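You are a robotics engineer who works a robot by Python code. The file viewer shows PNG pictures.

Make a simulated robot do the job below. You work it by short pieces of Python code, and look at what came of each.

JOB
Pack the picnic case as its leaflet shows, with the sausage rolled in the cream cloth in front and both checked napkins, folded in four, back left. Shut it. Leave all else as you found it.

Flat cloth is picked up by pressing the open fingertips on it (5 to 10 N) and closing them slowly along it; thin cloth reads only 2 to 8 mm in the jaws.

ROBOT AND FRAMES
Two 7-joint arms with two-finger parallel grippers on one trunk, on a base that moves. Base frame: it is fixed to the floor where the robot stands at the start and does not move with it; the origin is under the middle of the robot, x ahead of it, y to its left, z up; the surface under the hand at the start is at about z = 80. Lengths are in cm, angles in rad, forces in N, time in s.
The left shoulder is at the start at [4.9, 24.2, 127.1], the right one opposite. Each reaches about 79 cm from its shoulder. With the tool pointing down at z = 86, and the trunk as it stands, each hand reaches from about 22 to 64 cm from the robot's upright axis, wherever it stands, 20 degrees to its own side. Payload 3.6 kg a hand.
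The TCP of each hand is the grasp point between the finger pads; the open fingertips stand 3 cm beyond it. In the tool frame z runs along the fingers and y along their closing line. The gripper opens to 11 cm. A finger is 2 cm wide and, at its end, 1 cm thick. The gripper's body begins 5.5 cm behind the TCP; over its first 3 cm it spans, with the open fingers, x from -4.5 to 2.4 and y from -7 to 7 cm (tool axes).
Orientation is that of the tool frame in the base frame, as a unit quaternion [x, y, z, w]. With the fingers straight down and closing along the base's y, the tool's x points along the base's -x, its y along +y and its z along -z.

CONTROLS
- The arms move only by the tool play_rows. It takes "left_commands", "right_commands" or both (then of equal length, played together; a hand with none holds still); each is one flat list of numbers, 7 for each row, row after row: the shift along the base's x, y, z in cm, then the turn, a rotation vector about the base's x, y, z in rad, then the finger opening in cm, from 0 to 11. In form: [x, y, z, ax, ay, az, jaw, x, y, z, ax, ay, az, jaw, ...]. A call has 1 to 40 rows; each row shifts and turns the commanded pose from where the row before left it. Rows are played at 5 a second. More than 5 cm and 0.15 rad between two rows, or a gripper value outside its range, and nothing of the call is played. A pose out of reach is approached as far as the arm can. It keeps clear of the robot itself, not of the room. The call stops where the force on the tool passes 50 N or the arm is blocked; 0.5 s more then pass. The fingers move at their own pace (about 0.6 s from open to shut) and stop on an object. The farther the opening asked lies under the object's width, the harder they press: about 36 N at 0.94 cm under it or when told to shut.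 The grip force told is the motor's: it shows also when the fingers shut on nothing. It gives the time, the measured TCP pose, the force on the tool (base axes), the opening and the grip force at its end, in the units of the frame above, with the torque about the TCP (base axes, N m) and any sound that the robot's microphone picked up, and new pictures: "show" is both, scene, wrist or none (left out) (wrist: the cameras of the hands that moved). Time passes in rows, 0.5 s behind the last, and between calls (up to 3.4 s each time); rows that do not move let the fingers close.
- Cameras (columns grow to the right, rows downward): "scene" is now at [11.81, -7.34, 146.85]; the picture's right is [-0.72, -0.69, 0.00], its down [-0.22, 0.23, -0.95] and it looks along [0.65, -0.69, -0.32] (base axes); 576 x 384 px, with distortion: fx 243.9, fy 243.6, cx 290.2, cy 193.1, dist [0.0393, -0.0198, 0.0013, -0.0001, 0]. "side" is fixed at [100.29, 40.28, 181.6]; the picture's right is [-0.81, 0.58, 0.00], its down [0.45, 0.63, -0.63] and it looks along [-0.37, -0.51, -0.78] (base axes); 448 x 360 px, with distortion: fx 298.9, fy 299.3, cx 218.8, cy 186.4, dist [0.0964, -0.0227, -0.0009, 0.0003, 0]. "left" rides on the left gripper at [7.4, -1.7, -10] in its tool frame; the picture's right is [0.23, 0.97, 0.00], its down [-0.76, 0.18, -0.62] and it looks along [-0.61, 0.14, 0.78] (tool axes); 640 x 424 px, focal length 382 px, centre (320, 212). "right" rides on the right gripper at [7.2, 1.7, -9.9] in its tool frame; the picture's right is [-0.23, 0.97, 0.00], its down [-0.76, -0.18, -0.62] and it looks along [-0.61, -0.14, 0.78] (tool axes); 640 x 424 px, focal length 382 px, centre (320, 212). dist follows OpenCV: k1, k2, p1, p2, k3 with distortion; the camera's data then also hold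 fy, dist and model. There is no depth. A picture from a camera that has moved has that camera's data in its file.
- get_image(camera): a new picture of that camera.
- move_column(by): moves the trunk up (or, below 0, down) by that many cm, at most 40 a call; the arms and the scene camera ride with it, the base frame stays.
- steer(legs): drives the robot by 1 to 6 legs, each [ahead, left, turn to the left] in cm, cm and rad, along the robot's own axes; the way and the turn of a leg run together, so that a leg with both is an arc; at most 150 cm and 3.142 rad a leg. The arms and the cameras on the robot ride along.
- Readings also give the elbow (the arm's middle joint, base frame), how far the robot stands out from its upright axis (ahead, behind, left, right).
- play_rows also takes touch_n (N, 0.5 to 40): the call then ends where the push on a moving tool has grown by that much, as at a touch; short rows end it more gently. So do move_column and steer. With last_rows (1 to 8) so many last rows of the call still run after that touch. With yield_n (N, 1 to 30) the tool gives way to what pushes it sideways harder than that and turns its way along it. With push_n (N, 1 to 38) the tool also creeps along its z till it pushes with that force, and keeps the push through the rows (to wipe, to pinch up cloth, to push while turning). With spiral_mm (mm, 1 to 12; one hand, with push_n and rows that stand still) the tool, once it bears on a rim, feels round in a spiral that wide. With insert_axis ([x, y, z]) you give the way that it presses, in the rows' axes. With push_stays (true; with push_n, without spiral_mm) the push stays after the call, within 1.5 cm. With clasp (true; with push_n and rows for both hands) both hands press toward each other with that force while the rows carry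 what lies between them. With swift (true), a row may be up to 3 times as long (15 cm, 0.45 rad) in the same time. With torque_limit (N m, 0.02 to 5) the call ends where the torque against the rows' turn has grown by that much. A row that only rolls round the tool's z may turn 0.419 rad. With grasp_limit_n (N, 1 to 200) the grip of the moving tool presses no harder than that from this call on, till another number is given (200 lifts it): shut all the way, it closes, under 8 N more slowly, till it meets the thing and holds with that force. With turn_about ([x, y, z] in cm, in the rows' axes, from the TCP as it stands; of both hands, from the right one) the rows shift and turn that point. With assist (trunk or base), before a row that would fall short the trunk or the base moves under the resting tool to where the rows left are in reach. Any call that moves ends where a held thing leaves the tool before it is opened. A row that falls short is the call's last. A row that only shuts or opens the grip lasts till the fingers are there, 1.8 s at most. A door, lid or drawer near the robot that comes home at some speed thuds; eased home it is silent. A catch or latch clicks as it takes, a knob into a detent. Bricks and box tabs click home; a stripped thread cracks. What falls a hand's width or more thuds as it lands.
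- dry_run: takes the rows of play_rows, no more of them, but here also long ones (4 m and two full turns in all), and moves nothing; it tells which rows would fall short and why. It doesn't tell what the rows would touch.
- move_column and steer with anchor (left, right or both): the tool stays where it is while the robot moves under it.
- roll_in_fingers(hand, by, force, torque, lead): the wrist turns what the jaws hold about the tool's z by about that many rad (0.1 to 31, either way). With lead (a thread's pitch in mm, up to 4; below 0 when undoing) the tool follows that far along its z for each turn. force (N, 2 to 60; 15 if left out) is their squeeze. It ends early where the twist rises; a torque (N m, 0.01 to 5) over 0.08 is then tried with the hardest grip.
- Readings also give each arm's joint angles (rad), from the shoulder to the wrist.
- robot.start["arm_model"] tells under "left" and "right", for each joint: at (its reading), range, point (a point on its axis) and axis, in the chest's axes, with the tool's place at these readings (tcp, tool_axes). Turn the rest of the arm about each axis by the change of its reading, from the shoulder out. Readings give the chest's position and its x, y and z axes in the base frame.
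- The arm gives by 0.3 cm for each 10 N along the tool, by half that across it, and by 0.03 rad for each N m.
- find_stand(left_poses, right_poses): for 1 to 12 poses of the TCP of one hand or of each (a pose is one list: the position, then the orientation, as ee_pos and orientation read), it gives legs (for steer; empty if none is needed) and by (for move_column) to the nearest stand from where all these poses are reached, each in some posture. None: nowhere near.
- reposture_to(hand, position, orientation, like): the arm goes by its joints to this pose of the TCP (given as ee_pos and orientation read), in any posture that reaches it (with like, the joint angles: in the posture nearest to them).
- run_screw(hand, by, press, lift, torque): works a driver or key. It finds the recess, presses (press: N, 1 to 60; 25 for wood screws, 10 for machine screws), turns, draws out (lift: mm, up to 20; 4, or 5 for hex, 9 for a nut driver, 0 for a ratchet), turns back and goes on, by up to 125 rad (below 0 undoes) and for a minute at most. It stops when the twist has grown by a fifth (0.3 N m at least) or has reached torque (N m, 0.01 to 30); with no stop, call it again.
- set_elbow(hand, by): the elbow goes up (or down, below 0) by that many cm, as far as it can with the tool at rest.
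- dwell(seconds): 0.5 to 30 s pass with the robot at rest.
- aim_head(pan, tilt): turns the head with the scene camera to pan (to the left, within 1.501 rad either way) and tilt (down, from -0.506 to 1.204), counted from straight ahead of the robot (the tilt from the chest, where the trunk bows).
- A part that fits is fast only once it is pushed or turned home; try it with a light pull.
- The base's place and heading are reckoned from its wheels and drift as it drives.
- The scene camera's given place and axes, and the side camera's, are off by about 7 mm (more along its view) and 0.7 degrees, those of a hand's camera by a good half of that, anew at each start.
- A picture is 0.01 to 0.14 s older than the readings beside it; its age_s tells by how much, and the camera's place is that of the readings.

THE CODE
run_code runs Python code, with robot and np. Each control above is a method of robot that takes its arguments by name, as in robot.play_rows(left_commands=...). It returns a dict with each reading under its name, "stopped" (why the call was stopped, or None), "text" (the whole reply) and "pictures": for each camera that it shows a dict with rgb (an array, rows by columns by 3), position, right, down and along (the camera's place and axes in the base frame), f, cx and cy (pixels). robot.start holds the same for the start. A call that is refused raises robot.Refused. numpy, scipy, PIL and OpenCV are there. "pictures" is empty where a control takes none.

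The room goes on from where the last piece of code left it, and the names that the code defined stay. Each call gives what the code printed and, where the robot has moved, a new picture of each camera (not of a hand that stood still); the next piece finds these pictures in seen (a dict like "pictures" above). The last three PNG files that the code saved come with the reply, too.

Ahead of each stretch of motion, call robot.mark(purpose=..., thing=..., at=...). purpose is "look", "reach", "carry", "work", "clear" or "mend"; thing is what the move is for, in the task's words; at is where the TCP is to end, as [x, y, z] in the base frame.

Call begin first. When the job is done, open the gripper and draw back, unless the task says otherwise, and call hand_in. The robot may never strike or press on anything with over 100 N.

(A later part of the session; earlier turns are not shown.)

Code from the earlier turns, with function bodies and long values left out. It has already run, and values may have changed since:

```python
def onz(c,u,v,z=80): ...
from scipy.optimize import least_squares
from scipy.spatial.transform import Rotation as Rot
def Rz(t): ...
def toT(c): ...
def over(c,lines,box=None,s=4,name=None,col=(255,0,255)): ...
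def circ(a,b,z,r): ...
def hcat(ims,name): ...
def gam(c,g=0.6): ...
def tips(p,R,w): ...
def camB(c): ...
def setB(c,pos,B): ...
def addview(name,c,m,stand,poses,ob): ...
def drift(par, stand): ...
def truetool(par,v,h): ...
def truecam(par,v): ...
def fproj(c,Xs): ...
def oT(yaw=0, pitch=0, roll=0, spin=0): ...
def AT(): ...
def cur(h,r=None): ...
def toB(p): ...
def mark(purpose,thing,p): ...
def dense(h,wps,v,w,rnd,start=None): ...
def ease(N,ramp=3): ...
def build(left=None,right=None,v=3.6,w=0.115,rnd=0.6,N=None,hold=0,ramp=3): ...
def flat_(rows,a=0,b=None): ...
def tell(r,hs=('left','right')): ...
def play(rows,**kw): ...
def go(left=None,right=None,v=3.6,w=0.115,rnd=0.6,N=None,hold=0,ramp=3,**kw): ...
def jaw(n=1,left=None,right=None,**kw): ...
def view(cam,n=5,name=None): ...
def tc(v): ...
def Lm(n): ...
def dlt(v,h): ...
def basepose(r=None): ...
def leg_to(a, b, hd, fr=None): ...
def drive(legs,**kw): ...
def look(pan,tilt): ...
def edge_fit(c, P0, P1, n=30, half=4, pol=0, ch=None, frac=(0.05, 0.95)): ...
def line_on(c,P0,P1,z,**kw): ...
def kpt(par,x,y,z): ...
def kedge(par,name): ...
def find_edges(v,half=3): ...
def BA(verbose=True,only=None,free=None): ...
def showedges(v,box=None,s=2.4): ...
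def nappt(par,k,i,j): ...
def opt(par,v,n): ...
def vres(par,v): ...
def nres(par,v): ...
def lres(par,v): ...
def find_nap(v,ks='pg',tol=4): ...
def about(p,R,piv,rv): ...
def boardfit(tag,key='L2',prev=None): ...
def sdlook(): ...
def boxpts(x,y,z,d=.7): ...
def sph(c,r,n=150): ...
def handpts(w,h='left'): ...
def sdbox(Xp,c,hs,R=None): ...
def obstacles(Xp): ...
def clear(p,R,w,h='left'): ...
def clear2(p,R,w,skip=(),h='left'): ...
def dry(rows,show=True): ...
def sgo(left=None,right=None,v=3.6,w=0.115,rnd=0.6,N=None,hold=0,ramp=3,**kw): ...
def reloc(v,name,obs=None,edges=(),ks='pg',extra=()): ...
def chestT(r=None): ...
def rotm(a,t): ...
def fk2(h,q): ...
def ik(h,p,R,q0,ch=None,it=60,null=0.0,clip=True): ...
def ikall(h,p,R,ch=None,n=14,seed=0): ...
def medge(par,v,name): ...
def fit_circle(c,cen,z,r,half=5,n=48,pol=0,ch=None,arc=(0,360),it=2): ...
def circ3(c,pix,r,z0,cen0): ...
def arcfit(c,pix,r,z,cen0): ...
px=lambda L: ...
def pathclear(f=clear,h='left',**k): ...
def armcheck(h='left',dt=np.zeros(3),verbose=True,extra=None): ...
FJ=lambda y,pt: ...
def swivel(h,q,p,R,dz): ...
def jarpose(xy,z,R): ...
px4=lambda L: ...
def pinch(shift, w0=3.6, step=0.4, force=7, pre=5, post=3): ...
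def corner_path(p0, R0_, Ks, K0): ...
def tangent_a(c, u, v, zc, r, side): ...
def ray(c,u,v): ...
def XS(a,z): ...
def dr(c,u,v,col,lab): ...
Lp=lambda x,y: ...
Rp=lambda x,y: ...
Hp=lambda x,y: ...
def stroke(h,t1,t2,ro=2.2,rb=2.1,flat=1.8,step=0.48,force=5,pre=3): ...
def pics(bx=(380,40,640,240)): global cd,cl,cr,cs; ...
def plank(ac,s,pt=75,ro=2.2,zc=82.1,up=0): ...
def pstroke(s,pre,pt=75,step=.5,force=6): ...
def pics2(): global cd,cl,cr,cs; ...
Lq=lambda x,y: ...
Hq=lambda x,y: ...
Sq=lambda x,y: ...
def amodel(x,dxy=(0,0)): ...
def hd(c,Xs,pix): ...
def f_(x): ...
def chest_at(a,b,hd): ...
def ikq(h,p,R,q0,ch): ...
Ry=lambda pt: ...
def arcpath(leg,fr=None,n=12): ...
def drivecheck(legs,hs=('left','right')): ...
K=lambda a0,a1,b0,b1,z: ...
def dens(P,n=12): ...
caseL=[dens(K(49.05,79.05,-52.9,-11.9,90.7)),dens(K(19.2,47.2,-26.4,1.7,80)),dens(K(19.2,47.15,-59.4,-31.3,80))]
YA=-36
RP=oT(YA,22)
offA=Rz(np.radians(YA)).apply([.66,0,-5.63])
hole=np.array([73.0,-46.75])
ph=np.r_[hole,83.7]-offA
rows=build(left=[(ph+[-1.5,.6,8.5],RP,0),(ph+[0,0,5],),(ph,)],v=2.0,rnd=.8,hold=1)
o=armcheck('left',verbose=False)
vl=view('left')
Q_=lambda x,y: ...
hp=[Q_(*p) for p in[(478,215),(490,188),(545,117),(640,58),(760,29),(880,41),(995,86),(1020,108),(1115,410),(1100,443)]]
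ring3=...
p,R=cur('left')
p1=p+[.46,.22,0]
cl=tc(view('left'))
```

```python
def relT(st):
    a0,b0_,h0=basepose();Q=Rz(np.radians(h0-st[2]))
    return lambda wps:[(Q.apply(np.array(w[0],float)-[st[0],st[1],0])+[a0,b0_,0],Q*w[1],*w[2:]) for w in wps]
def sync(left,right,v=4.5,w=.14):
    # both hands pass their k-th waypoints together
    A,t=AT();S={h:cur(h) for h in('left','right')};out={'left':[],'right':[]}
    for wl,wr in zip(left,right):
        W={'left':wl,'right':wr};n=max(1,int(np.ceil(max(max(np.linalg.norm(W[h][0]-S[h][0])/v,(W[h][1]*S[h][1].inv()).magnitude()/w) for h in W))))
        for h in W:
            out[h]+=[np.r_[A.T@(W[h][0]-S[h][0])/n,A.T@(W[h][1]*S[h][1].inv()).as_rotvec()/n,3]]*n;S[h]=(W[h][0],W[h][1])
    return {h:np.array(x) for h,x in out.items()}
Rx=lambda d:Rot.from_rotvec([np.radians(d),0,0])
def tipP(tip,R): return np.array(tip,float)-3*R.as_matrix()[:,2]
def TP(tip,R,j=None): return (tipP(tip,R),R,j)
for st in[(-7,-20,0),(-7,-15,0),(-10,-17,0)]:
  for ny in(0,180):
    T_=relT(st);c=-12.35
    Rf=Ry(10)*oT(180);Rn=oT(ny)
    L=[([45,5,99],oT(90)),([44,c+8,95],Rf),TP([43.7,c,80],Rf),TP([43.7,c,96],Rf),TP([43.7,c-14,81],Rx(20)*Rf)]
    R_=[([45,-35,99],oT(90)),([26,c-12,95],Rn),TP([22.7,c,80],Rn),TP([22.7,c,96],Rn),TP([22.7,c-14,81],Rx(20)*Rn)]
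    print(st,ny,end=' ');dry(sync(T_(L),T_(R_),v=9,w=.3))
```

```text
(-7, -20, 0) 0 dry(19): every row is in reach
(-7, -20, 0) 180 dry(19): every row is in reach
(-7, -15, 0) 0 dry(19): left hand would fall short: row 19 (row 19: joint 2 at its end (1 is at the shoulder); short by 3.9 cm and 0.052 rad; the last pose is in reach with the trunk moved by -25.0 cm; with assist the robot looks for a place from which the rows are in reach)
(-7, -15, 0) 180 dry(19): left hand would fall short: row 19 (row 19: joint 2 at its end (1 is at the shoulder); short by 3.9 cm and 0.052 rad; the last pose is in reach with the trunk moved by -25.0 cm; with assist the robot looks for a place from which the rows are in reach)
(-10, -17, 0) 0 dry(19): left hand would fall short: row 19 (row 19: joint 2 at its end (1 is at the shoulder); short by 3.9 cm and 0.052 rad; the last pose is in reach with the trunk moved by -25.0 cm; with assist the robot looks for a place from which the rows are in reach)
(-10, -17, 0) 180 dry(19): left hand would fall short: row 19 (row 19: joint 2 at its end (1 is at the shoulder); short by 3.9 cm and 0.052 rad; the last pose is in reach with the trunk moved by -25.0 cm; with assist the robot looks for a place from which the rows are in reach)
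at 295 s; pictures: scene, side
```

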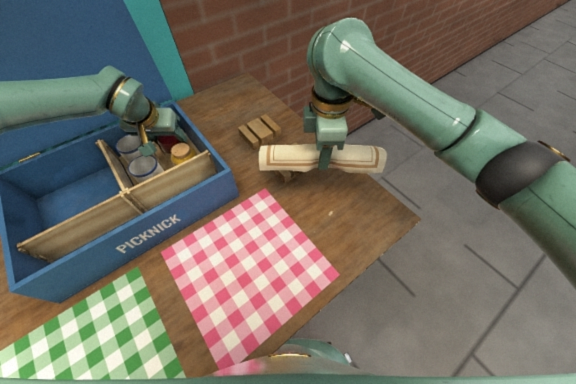

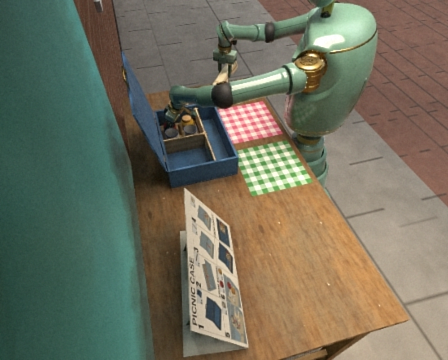

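```python
def pair(a,b,z,pt=0,s=4.0,ph=14,j=None):
    RL=Ry(pt)*Rx(-ph)*oT(270);RR_=Ry(pt)*Rx(ph)*oT(90)
    return TP([a,b+s,z],RL,j),TP([a,b-s,z],RR_,j)
print(pair(33,0,80)[0][1].as_matrix()[:,2],pair(33,0,80)[1][1].as_matrix()[:,2])
for ph in(10,14,18):
    st=(-7,-20,0);T_=relT(st)
    seq=[pair(33.2,-19,92,ph=ph,s=8),pair(33.2,-19,80,ph=ph),pair(33.2,-19,96,ph=ph),pair(45,-20,108,20,ph=ph)]
    L=[([45,5,99],oT(90)),([40,0,97],oT(180))]+[x[0] for x in seq];R_=[([45,-35,99],oT(90)),([40,-35,97],oT(90))]+[x[1] for x in seq]
    print(ph,end=' ');dry(sync(T_(L),T_(R_),v=9,w=.3))
    st=(2,-22.5,0);T_=relT(st)
    seq=[pair(50,-22.5,107,20,ph=ph),pair(74,-22.5,106,30,ph=ph),pair(76,-22.5,95,28,ph=ph),pair(69,-22.5,88.5,14,ph=ph),pair(62,-22.5,82.5,0,ph=ph)]
    L=[([55,5,99],oT(90)),([50,0,100],oT(180))]+[x[0] for x in seq];R_=[([55,-35,99],oT(90)),([50,-35,100],oT(90))]+[x[1] for x in seq]
    print(ph,end=' ');dry(sync(T_(L),T_(R_),v=9,w=.3))
    print([(clear(x[0][0],x[0][1],2,'left'),clear(x[1][0],x[1][1],2,'right')) for x in seq[1:]])
```

```text
[ 0.   -0.24 -0.97] [ 0.    0.24 -0.97]
10 dry(24): every row is in reach
10 dry(25): every row is in reach
[((6.9, 'fin', 'lid'), (6.9, 'fin', 'lid')), ((2.3, 'fin', 'lid'), (2.3, 'fin', 'lid')), ((4.0, 'fin', 'case'), (4.2, 'fin', 'div')), ((0.4, 'fin', 'div'), (0.4, 'fin', 'div'))]
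14 dry(24): every row is in reach
14 dry(25): every row is in reach
[((6.9, 'fin', 'lid'), (6.9, 'fin', 'lid')), ((2.3, 'fin', 'lid'), (2.3, 'fin', 'lid')), ((3.7, 'fin', 'case'), (4.1, 'fin', 'div')), ((0.4, 'fin', 'div'), (0.4, 'fin', 'div'))]
18 dry(24): every row is in reach
18 dry(25): every row is in reach
[((6.8, 'fin', 'lid'), (6.8, 'fin', 'lid')), ((2.2, 'fin', 'lid'), (2.2, 'fin', 'lid')), ((3.4, 'fin', 'case'), (3.8, 'fin', 'div')), ((0.4, 'fin', 'div'), (0.4, 'fin', 'div'))]
at 295 s; pictures: scene, side
```

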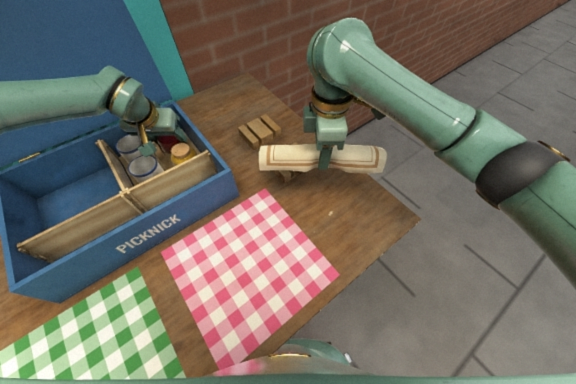

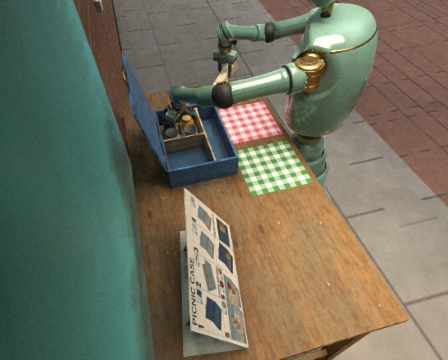

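```python
SB=(-7,-20,0);T_=relT(SB)
p,R=cur('left');wl=T_([([42,4,99],oT(130),4.0)])[0];wr=T_([([45,-37,99.5],oT(90),0)])[0];print(wl[0],wr[0])
mark('clear','apple',wl[0])
r=jaw(1,left=6.7)
rows=build(left=[(p+[-.1,.05,4.2],RP,6.8),(p+[-3,1.5,10.5],RP,6),wl],right=[wr],v=2.8,w=.135,rnd=.8)
assert dry(rows);print(pathclear(h='left'),pathclear(h='right',a=('right',)))
r=play(rows)
leg=leg_to(*SB);print(leg);drivecheck([leg])
cs=tc(view('scene'));over(cs,[],box=(60,80,260,230),s=6,name='s.png')
```

```text
[ 56.1  -44.34  99.  ] [ 33.25 -78.51  99.5 ]
left p [ 72.92 -46.1   86.44] z [ 0.3  -0.21 -0.93] yaw -35.71 w 6.7 gf 0.0 F [0.28 0.11 0.1 ] M [ 0.04  0.05 -0.01] q [ 1.62  0.7  -1.98  1.19 -1.97  0.94 -2.72] elb [ 53.75 -19.5  116.5 ]
t 296.0 chest [-6.6, -35.88, 120.14] stopped: None ['left_mean force: [0.34, -0.01, 0.01]', 'right_mean force: [0.07, 0.04, -2.42]', "left joints allow a turn about the tool's z of: [0.349, -6.109]"]
dry(23): every row is in reach
(0.9, 'fin', 'case') (13.0, 'fin', 'table')
left p [ 55.97 -44.38  98.68] z [ 0.    0.01 -1.  ] yaw 92.03 w 4.0 gf 0.2 F [0.37 0.15 0.1 ] M [-0.    0.06 -0.01] q [ 1.78  0.82 -1.74  1.77 -2.09  1.75 -0.47] elb [ 53.9  -15.78 121.2 ]
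right p [ 33.19 -78.47  99.5 ] z [ 0.  0. -1.] yaw 51.95 w 4.07 gf 10.6 F [ 0.09  0.04 -2.5 ] M [-0.01  0.02  0.01] q [ 1.3   0.52 -1.01  1.61  2.15 -2.45  0.3 ] elb [  5.86 -83.04 110.09]
t 301.0 chest [-6.61, -35.88, 120.19] stopped: None ["left joints allow a turn about the tool's z of: [2.618, -3.84]", "right joints allow a turn about the tool's z of: [2.967, -3.491]"]
[-13.69, 9.42, 0.6626]
2.7 -33.1 -38 | [ 56. -44.  99.] (5.3, 'fin', 'case') | [ 33. -78.  99.] (16.5, 'fin', 'table') [ 35. -65.  99.]
1.9 -30.9 -33 | [ 56. -37.  99.] (5.3, 'fin', 'case') | [ 37. -73.  99.] (16.5, 'fin', 'table') [ 38. -60.  99.]
0.9 -28.7 -27 | [ 55. -30.  99.] (5.1, 'fin', 'case') | [ 39. -68.  99.] (16.5, 'fin', 'table') [ 39. -54.  99.]
-0.4 -26.7 -22 | [ 54. -23.  99.] (5.0, 'fin', 'case') | [ 42. -62.  99.] (11.5, 'fin', 'case') [ 40. -48.  99.]
-1.8 -24.8 -16 | [ 52. -16.  99.] (5.0, 'fin', 'case') | [ 43. -56.  99.] (6.7, 'fin', 'case') [ 40. -42.  99.]
-3.4 -23.0 -11 | [49. -9. 99.] (5.4, 'fin', 'case') | [ 44. -50.  99.] (5.8, 'fin', 'case') [ 40. -36.  99.]
-5.1 -21.4 -5 | [46. -2. 99.] (10.1, 'fin', 'case') | [ 45. -43.  99.] (5.8, 'fin', 'case') [ 40. -31.  99.]
-7.0 -20.0 0 | [42.  4. 99.] (15.7, 'fin', 'table') | [ 45. -37.  99.] (5.8, 'fin', 'case') [ 38. -25.  99.]
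at 301 s; pictures: scene, right, left, side, s.png
```

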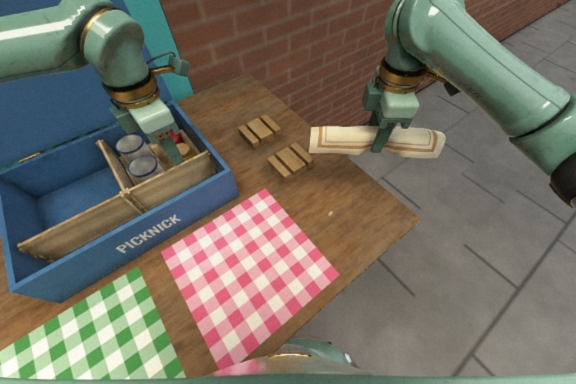

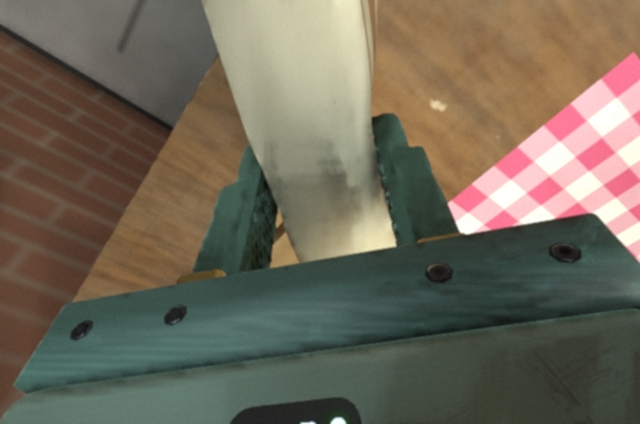

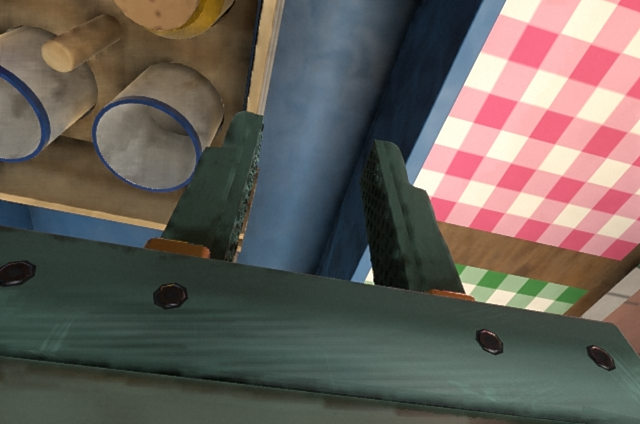

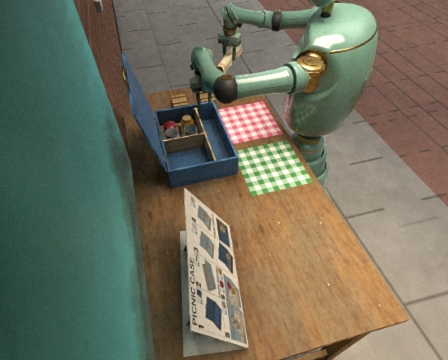

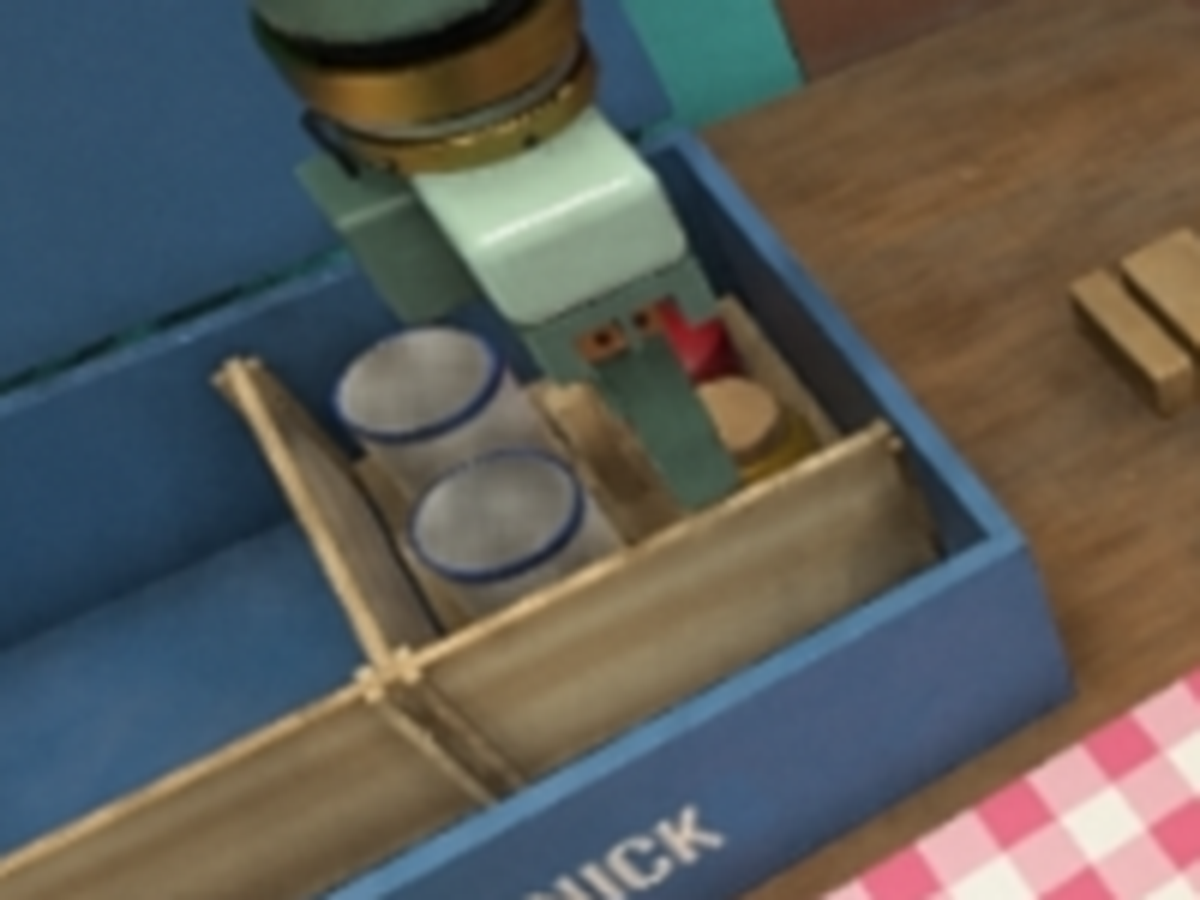

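```python
mark('carry','sausage in the cream cloth',[54.2,-36.5,86])
r=drive([leg])
vs=view('scene',6);cs=tc(vs)
over(cs,caseL,s=2.4,name='s.png')
```

```text
left p [41.53  4.3  98.7 ] z [-0.    0.01 -1.  ] yaw 130.12 w 4.0 gf 0.1 F [0.02 0.22 0.4 ] M [-0.04  0.01 -0.01] q [ 1.78  0.82 -1.74  1.77 -2.09  1.75 -0.47] elb [ 22.29  25.5  121.22]
right p [ 44.61 -36.64  99.52] z [-0.  0. -1.] yaw 89.97 w 4.07 gf 10.5 F [-0.02  0.32 -2.3 ] M [-0.05  0.01 -0.01] q [ 1.3   0.52 -1.01  1.61  2.15 -2.45  0.3 ] elb [ 25.92 -57.06 110.1 ]
t 309.5 chest [-9.13, -17.44, 120.21] stopped: None []
base [ -7.28 -19.7    0.25] [58.0, 32.0, 52.0, 46.0]
at 310 s; pictures: scene, right, left, side, s.png
```

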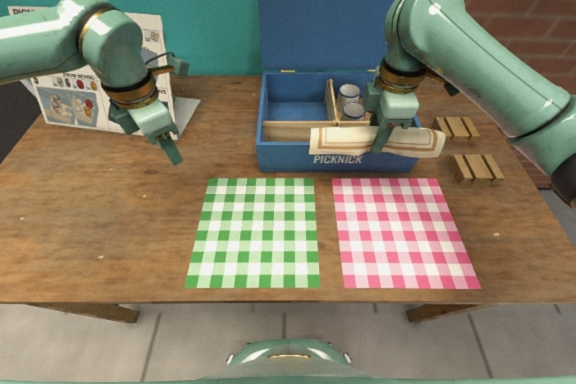

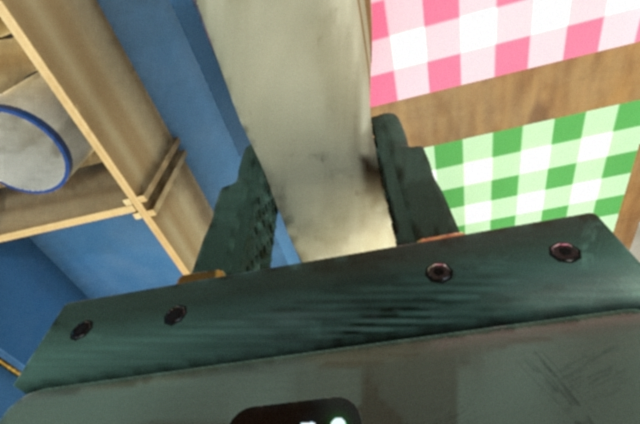

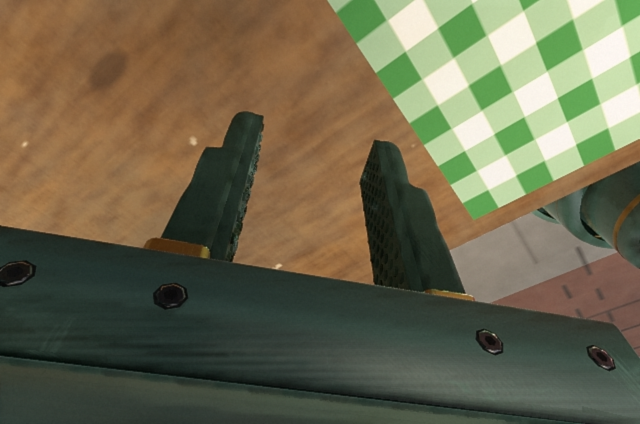

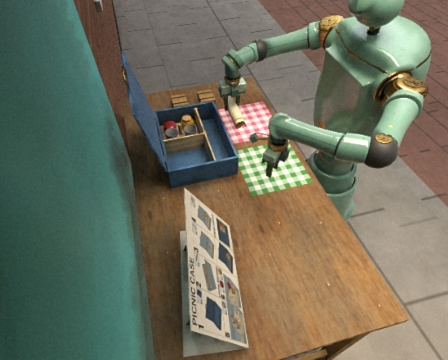

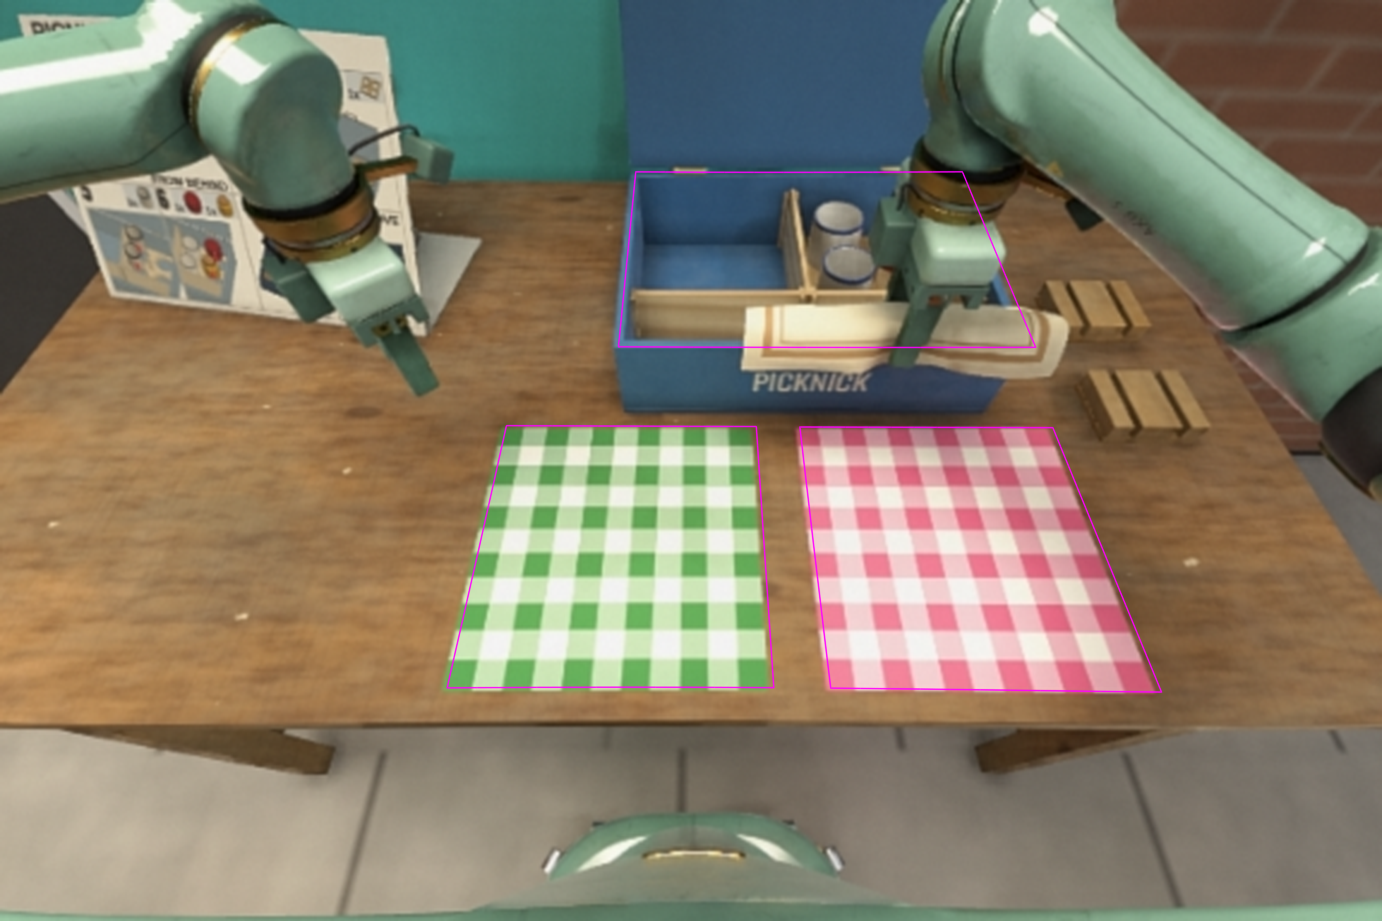

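```python
reloc(vs,'H31',obs={'kFLt':(613/2.4,347/2.4),'kFLb':(623/2.4,412/2.4),'pFR':(1051/2.4,428/2.4),'gFL':(501/2.4,427/2.4)},edges=[('oF',.05,.3),('bF',.05,.8),('oL',.1,.9)],ks='pg')
cs=tc(vs);vr=view('right');cr=tc(vr)
Ls=[np.array([[a,b,z] for b in np.linspace(-50,-14,10)]) for a,z in((49.05,90.7),(50.05,90.7),(58.4,89.37),(58.96,89.37))]+[np.array([[59,-32.4,89.37],[78,-32.4,89.37]])]+caseL[1:]
over(cr,Ls,s=2,name='a.png')
over(cs,caseL,box=(170,50,510,300),s=4,name='s.png')
print(cur('right')[0])
```

```text
cost 10.2
('D', 5) [ 0.19 -0.58] 1.85
H31  rms 0.59 [] oF:-0.3 bF:-0.3 oL:0.0
{'p': 14, 'g': 14} base [ -7.16 -19.87  -0.1 ]
[ 44.63 -37.13  99.52]
at 310 s; pictures: a.png, s.png
```

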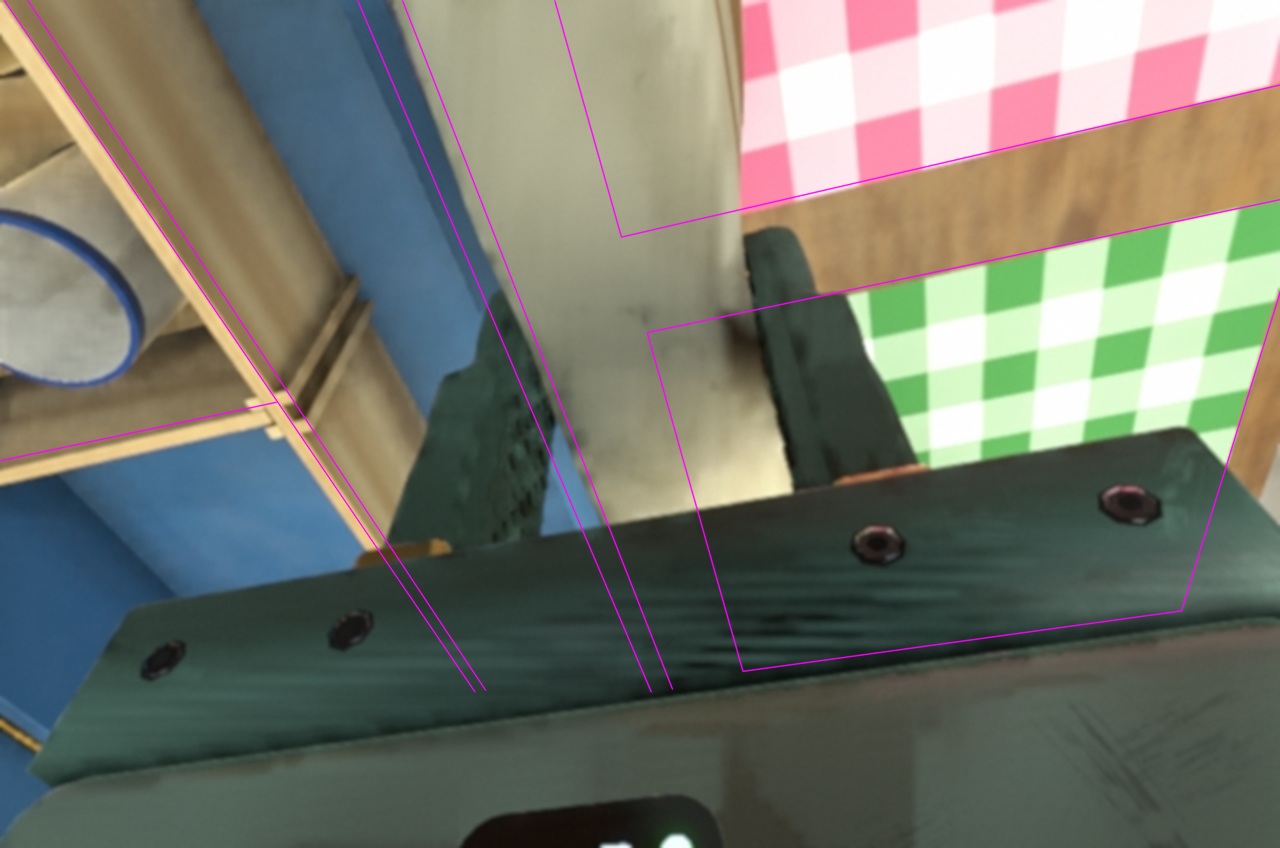

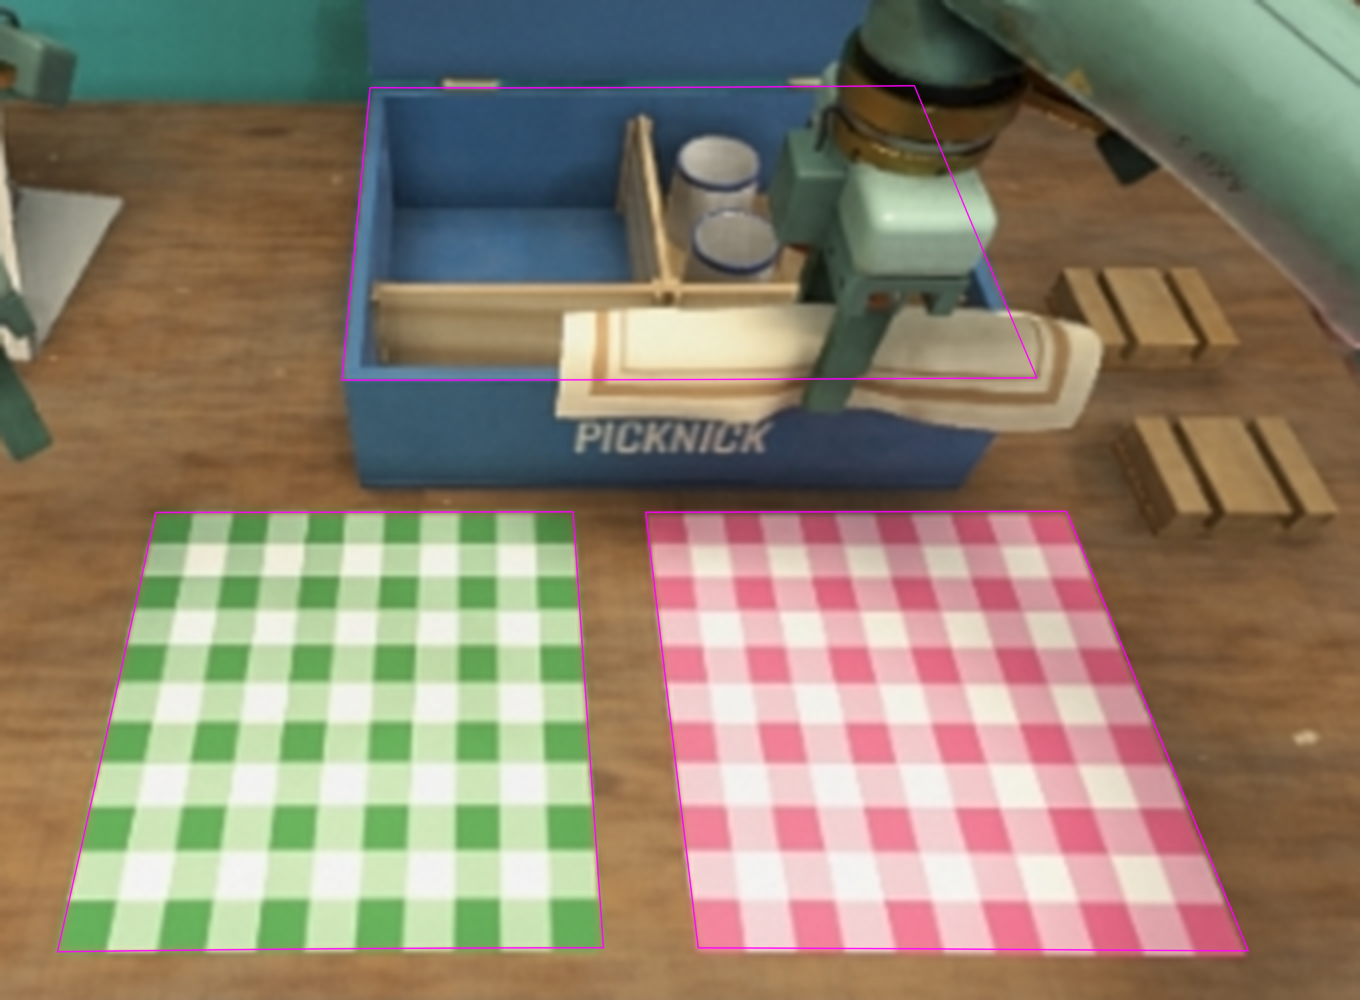

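```python
ph=np.array([54.35,-36.3,94.8])
r=sgo(right=[([53.5,-36.4,99.3],oT(90),0),([54.35,-36.3,97.5],),(ph,)],v=1.8,rnd=.8,hold=1)
vr=view('right');cr=tc(vr);cs=tc(view('scene'));cd=tc(view('side'))
Ls=[np.array([[a,b,z] for b in np.linspace(-46,-14,10)]) for a,z in((49.05,91.1),(50.05,91.1),(58.4,89.77),(58.96,89.77))]
over(cr,Ls,box=(0,0,640,320),s=2.3,name='a.png')
hcat([over(cs,[],box=(290,70,440,180),s=5),over(cd,[],box=(150,80,260,190),s=5)],'s.png')
```

```text
dry(11): every row is in reach
right p [ 54.32 -36.34  94.72] z [-0.  0. -1.] yaw 90.12 w 4.07 gf 11.0 F [-0.2   0.24 -2.5 ] M [-0.04 -0.03  0.  ] q [ 1.29  0.21 -0.83  0.96  1.67 -2.26 -0.25] elb [ 28.41 -48.36 109.22]
t 311.9 chest [-9.11, -17.43, 120.23] stopped: None ["right joints allow a turn about the tool's z of: [3.316, -2.618]"]
at 312 s; pictures: scene, right, side, a.png, s.png
```

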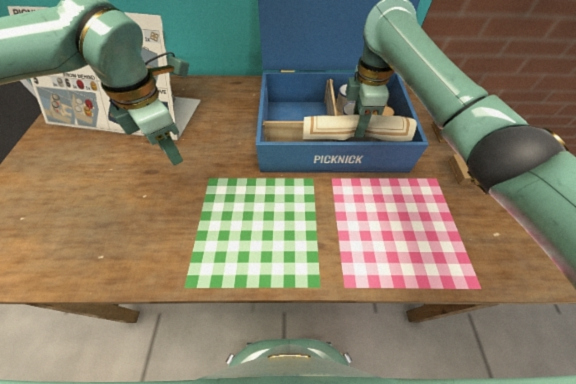

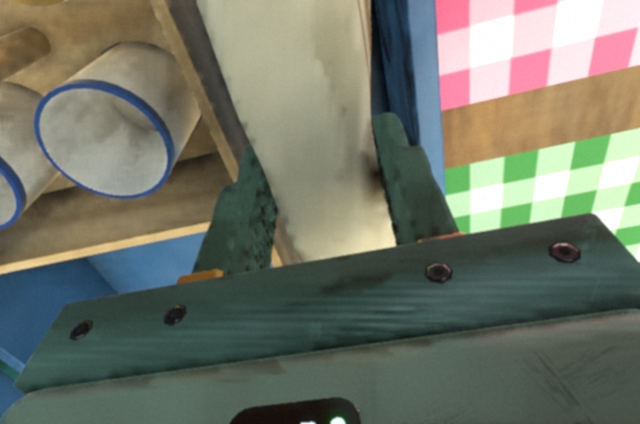

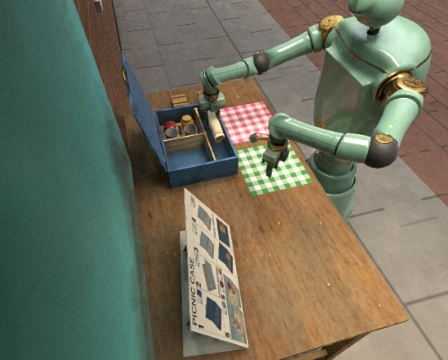

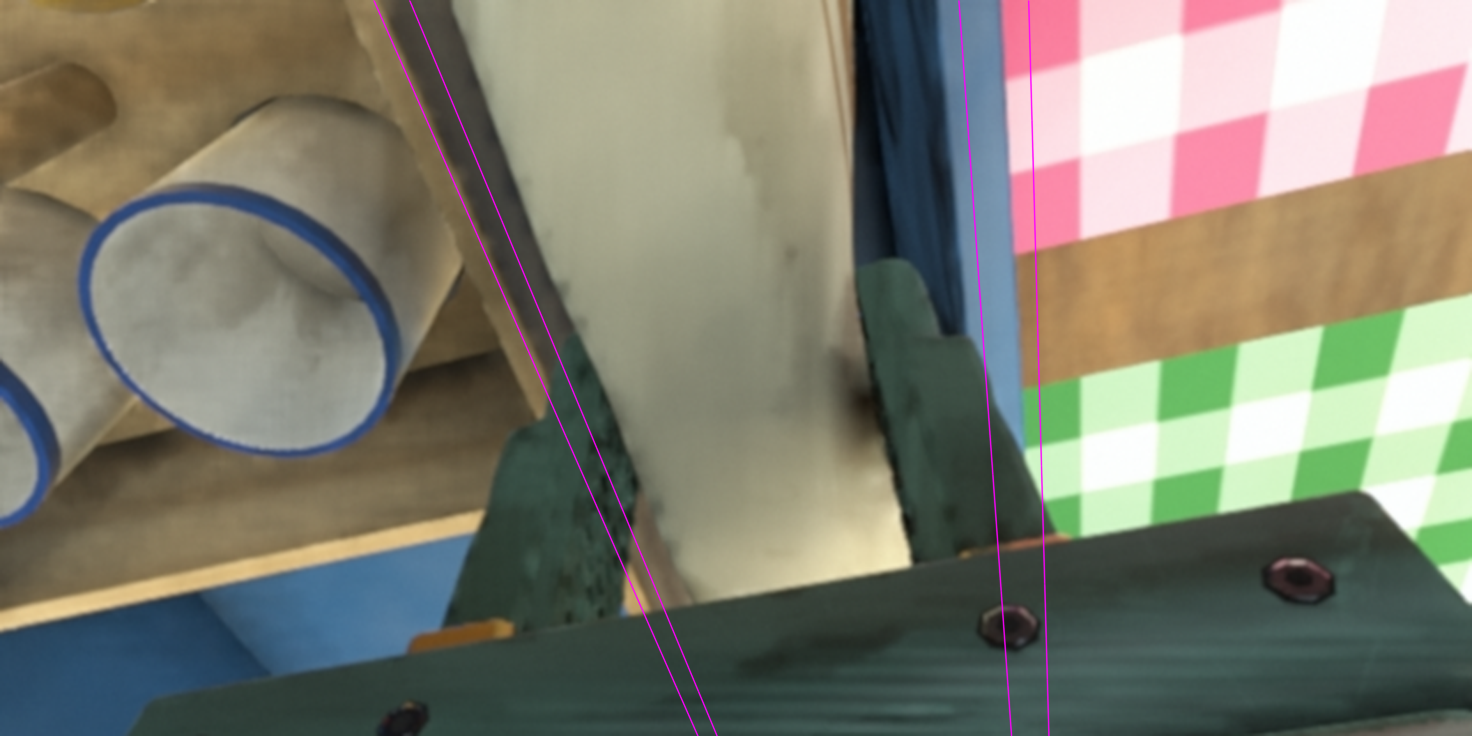

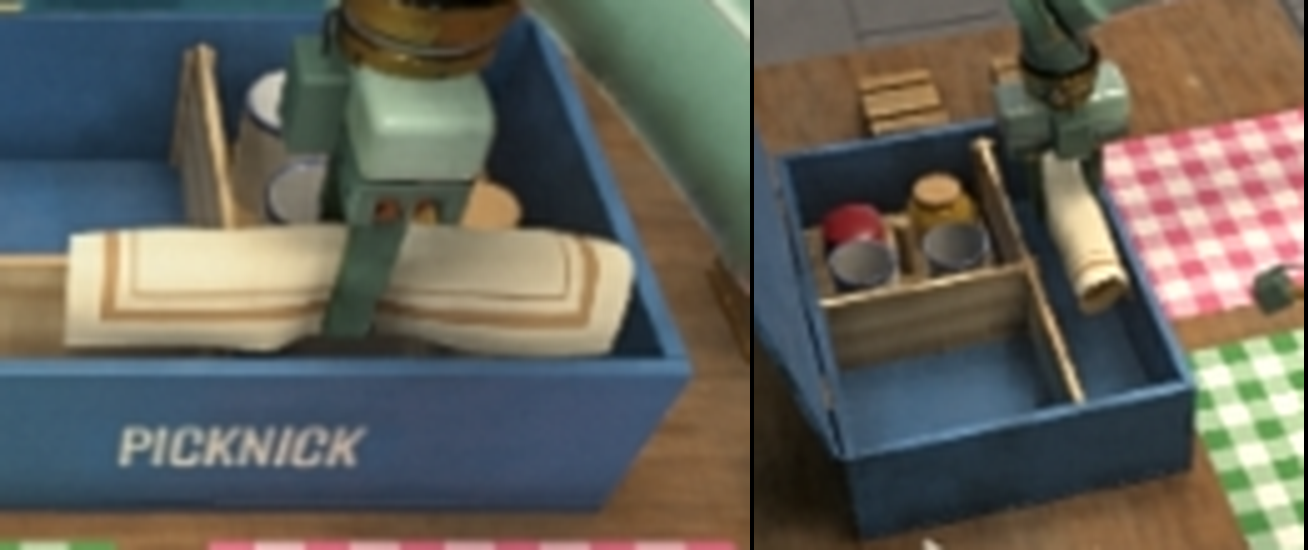

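```python
p,R=cur('right');M=R.as_matrix()
def onx(c,u,v,x=1.0):
    o,d=ray(c,u,v);o=M.T@(o-p);d=M.T@d;return (o+d*(x-o[0])/d[0]).round(2)
for u,v in((918,270),(940,335),(970,338),(988,395),(1025,460),(1055,530),(508,435),(487,505),(443,622)): print(onx(cr,u/2.3,v/2.3))
for z in(0,.4):
    print('wall in',[onz(cr,u/2.3,v/2.3,90.7+z).round(2) for u,v in((937,5),(952,200),(964,325))],'out',onz(cr,1015/2.3,250/2.3,90.7+z).round(2))
    print('div near',[onz(cr,u/2.3,v/2.3,89.37+z).round(2) for u,v in((380,5),(470,215),(545,385))],'far',onz(cr,458/2.3,258/2.3,89.37+z).round(2))
print('roll ends',onz(cs,290+635/5,70+275/5,93).round(1),onz(cs,290+68/5,70+290/5,92.3).round(1))
```

```text
[1.   3.1  2.45]
[1.   3.07 0.29]
[1.   3.45 0.04]
[ 1.    3.38 -1.42]
[ 1.    3.49 -2.85]
[ 1.    3.5  -4.07]
[ 1.   -3.52 -0.04]
[ 1.   -3.46 -1.73]
[ 1.   -3.5  -3.88]
wall in [array([ 50.31, -40.8 ,  90.7 ]), array([ 50.34, -37.72,  90.7 ]), array([ 50.31, -35.23,  90.7 ])] out [ 49.31 -36.53  90.7 ]
div near [array([ 59.05, -42.65,  89.37]), array([ 59.09, -39.  ,  89.37]), array([ 59.08, -35.09,  89.37])] far [ 59.68 -38.25  89.37]
wall in [array([ 50.37, -40.89,  91.1 ]), array([ 50.4 , -37.89,  91.1 ]), array([ 50.38, -35.46,  91.1 ])] out [ 49.4  -36.73  91.1 ]
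div near [array([ 58.9 , -42.69,  89.77]), array([ 58.93, -39.12,  89.77]), array([ 58.92, -35.31,  89.77])] far [ 59.51 -38.39  89.77]
roll ends [ 53.2 -50.2  93. ] [ 53.1 -23.4  92.3]
at 312 s; pictures: none, as the robot has not moved
```

```python
r=sgo(right=[([54.85,-36.3,93],oT(90),0),([54.95,-36.3,87.2],),([54.62,-36.3,85.75],),([54.62,-36.3,85.3],)],v=.5,rnd=.3,ramp=1,touch_n=3.5)
cr=tc(view('right'));cs=tc(view('scene'));cd=tc(view('side'))
hcat([over(cs,[],box=(290,70,440,180),s=5),over(cd,[],box=(150,80,260,190),s=5)],'s.png')
```

```text
dry(20): every row is in reach
right p [ 54.65 -36.25  85.84] z [ 0.01 -0.   -1.  ] yaw 90.12 w 4.07 gf 10.4 F [-0.19 -0.07 -1.1 ] M [-0.01  0.05  0.02] q [ 1.2   0.14 -0.87  0.76  1.41 -1.92 -0.52] elb [ 27.5  -46.38 106.59]
t 316.6 chest [-9.13, -17.42, 120.23] stopped: stopped in row 20 (right hand): the force on the tool changed by as much as was asked; the commanded pose now lies on the row's line, as far along as the tool got ["right joints allow a turn about the tool's z of: [3.491, -2.443]", "stopped in row 20 (right hand): the force on the tool changed by as much as was asked; the commanded pose now lies on the row's line, as far along as the tool got"]
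at 317 s; pictures: scene, right, side, s.png
```

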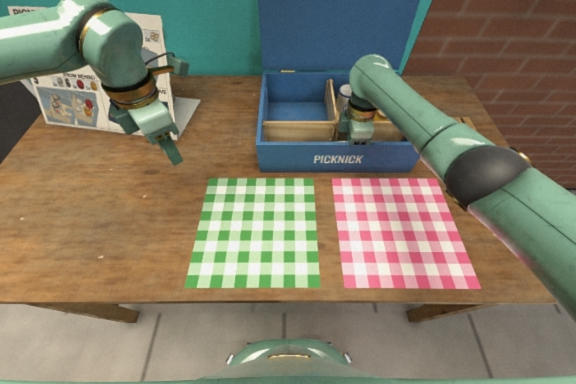

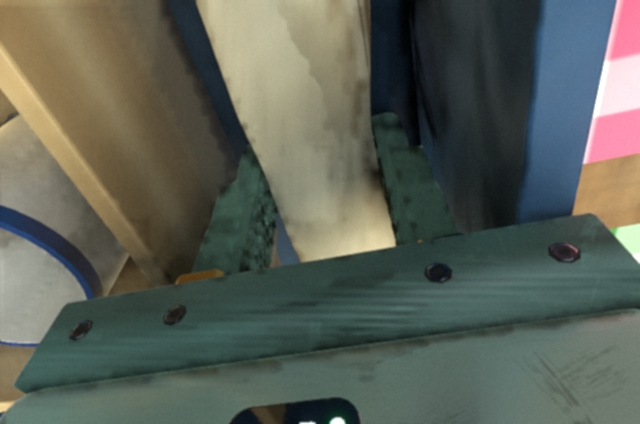

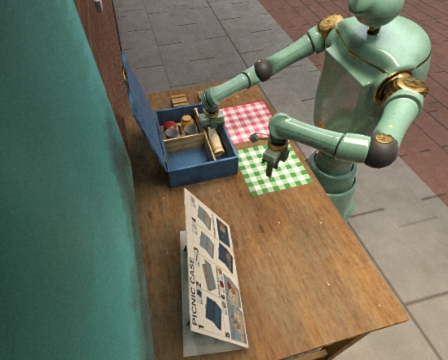

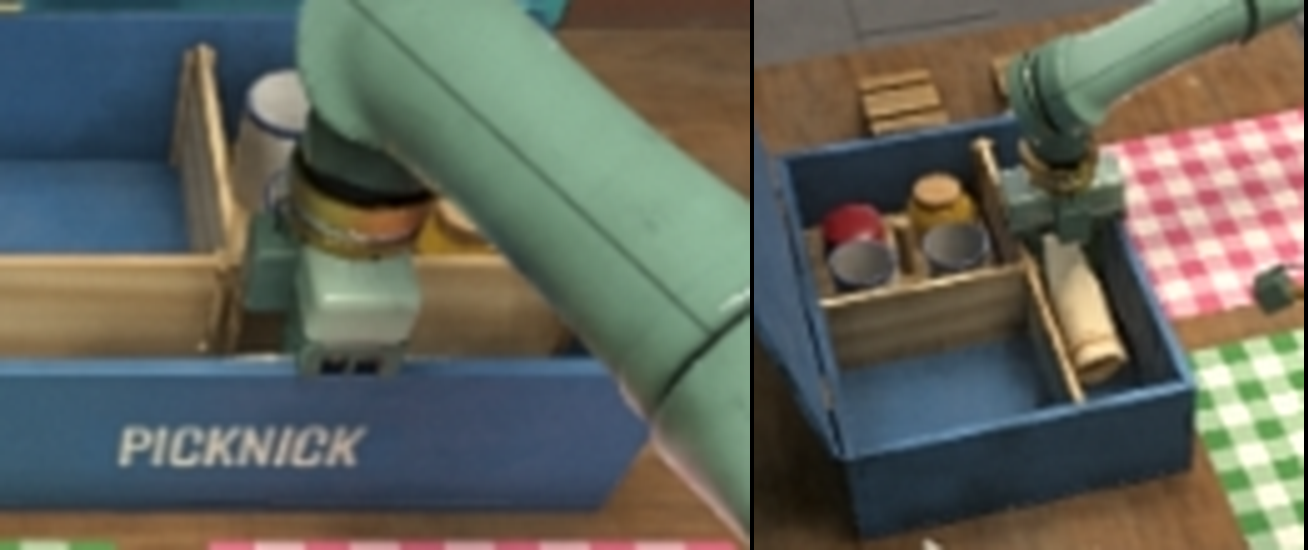

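```python
p,R=cur('right')
mark('clear','sausage in the cream cloth',[54.3,-36.3,95.5])
r=jaw(1,right=5.15)
r=sgo(right=[([54.65,-36.25,94.9],oT(90),5.15)],v=1.5,ramp=2)
cr=tc(view('right'));cs=tc(view('scene'));cd=tc(view('side'))
hcat([over(cs,[],box=(290,70,440,180),s=5),over(cd,[],box=(150,80,260,190),s=5)],'s.png')
```

```text
right p [ 54.64 -36.24  85.83] z [ 0.01 -0.   -1.  ] yaw 90.18 w 5.15 gf 0.0 F [-0.11  0.28  0.1 ] M [-0.04  0.03  0.01] q [ 1.2   0.14 -0.87  0.76  1.41 -1.92 -0.52] elb [ 27.5  -46.38 106.59]
t 317.4 chest [-9.13, -17.42, 120.23] stopped: None ['left_mean force: [0.16, 0.21, 0.15]', 'right_mean force: [0.09, 0.33, -0.34]', "right joints allow a turn about the tool's z of: [3.491, -2.443]"]
dry(8): every row is in reach
right p [ 54.68 -36.18  94.97] z [ 0. -0. -1.] yaw 89.70 w 5.15 gf 0.1 F [-0.07  0.19 -0.2 ] M [-0.04 -0.01 -0.01] q [ 1.29  0.19 -0.82  0.94  1.64 -2.26 -0.25] elb [ 28.5  -47.78 109.41]
t 319.4 chest [-9.12, -17.42, 120.23] stopped: None ["right joints allow a turn about the tool's z of: [3.316, -2.618]"]
at 319 s; pictures: scene, right, side, s.png
```

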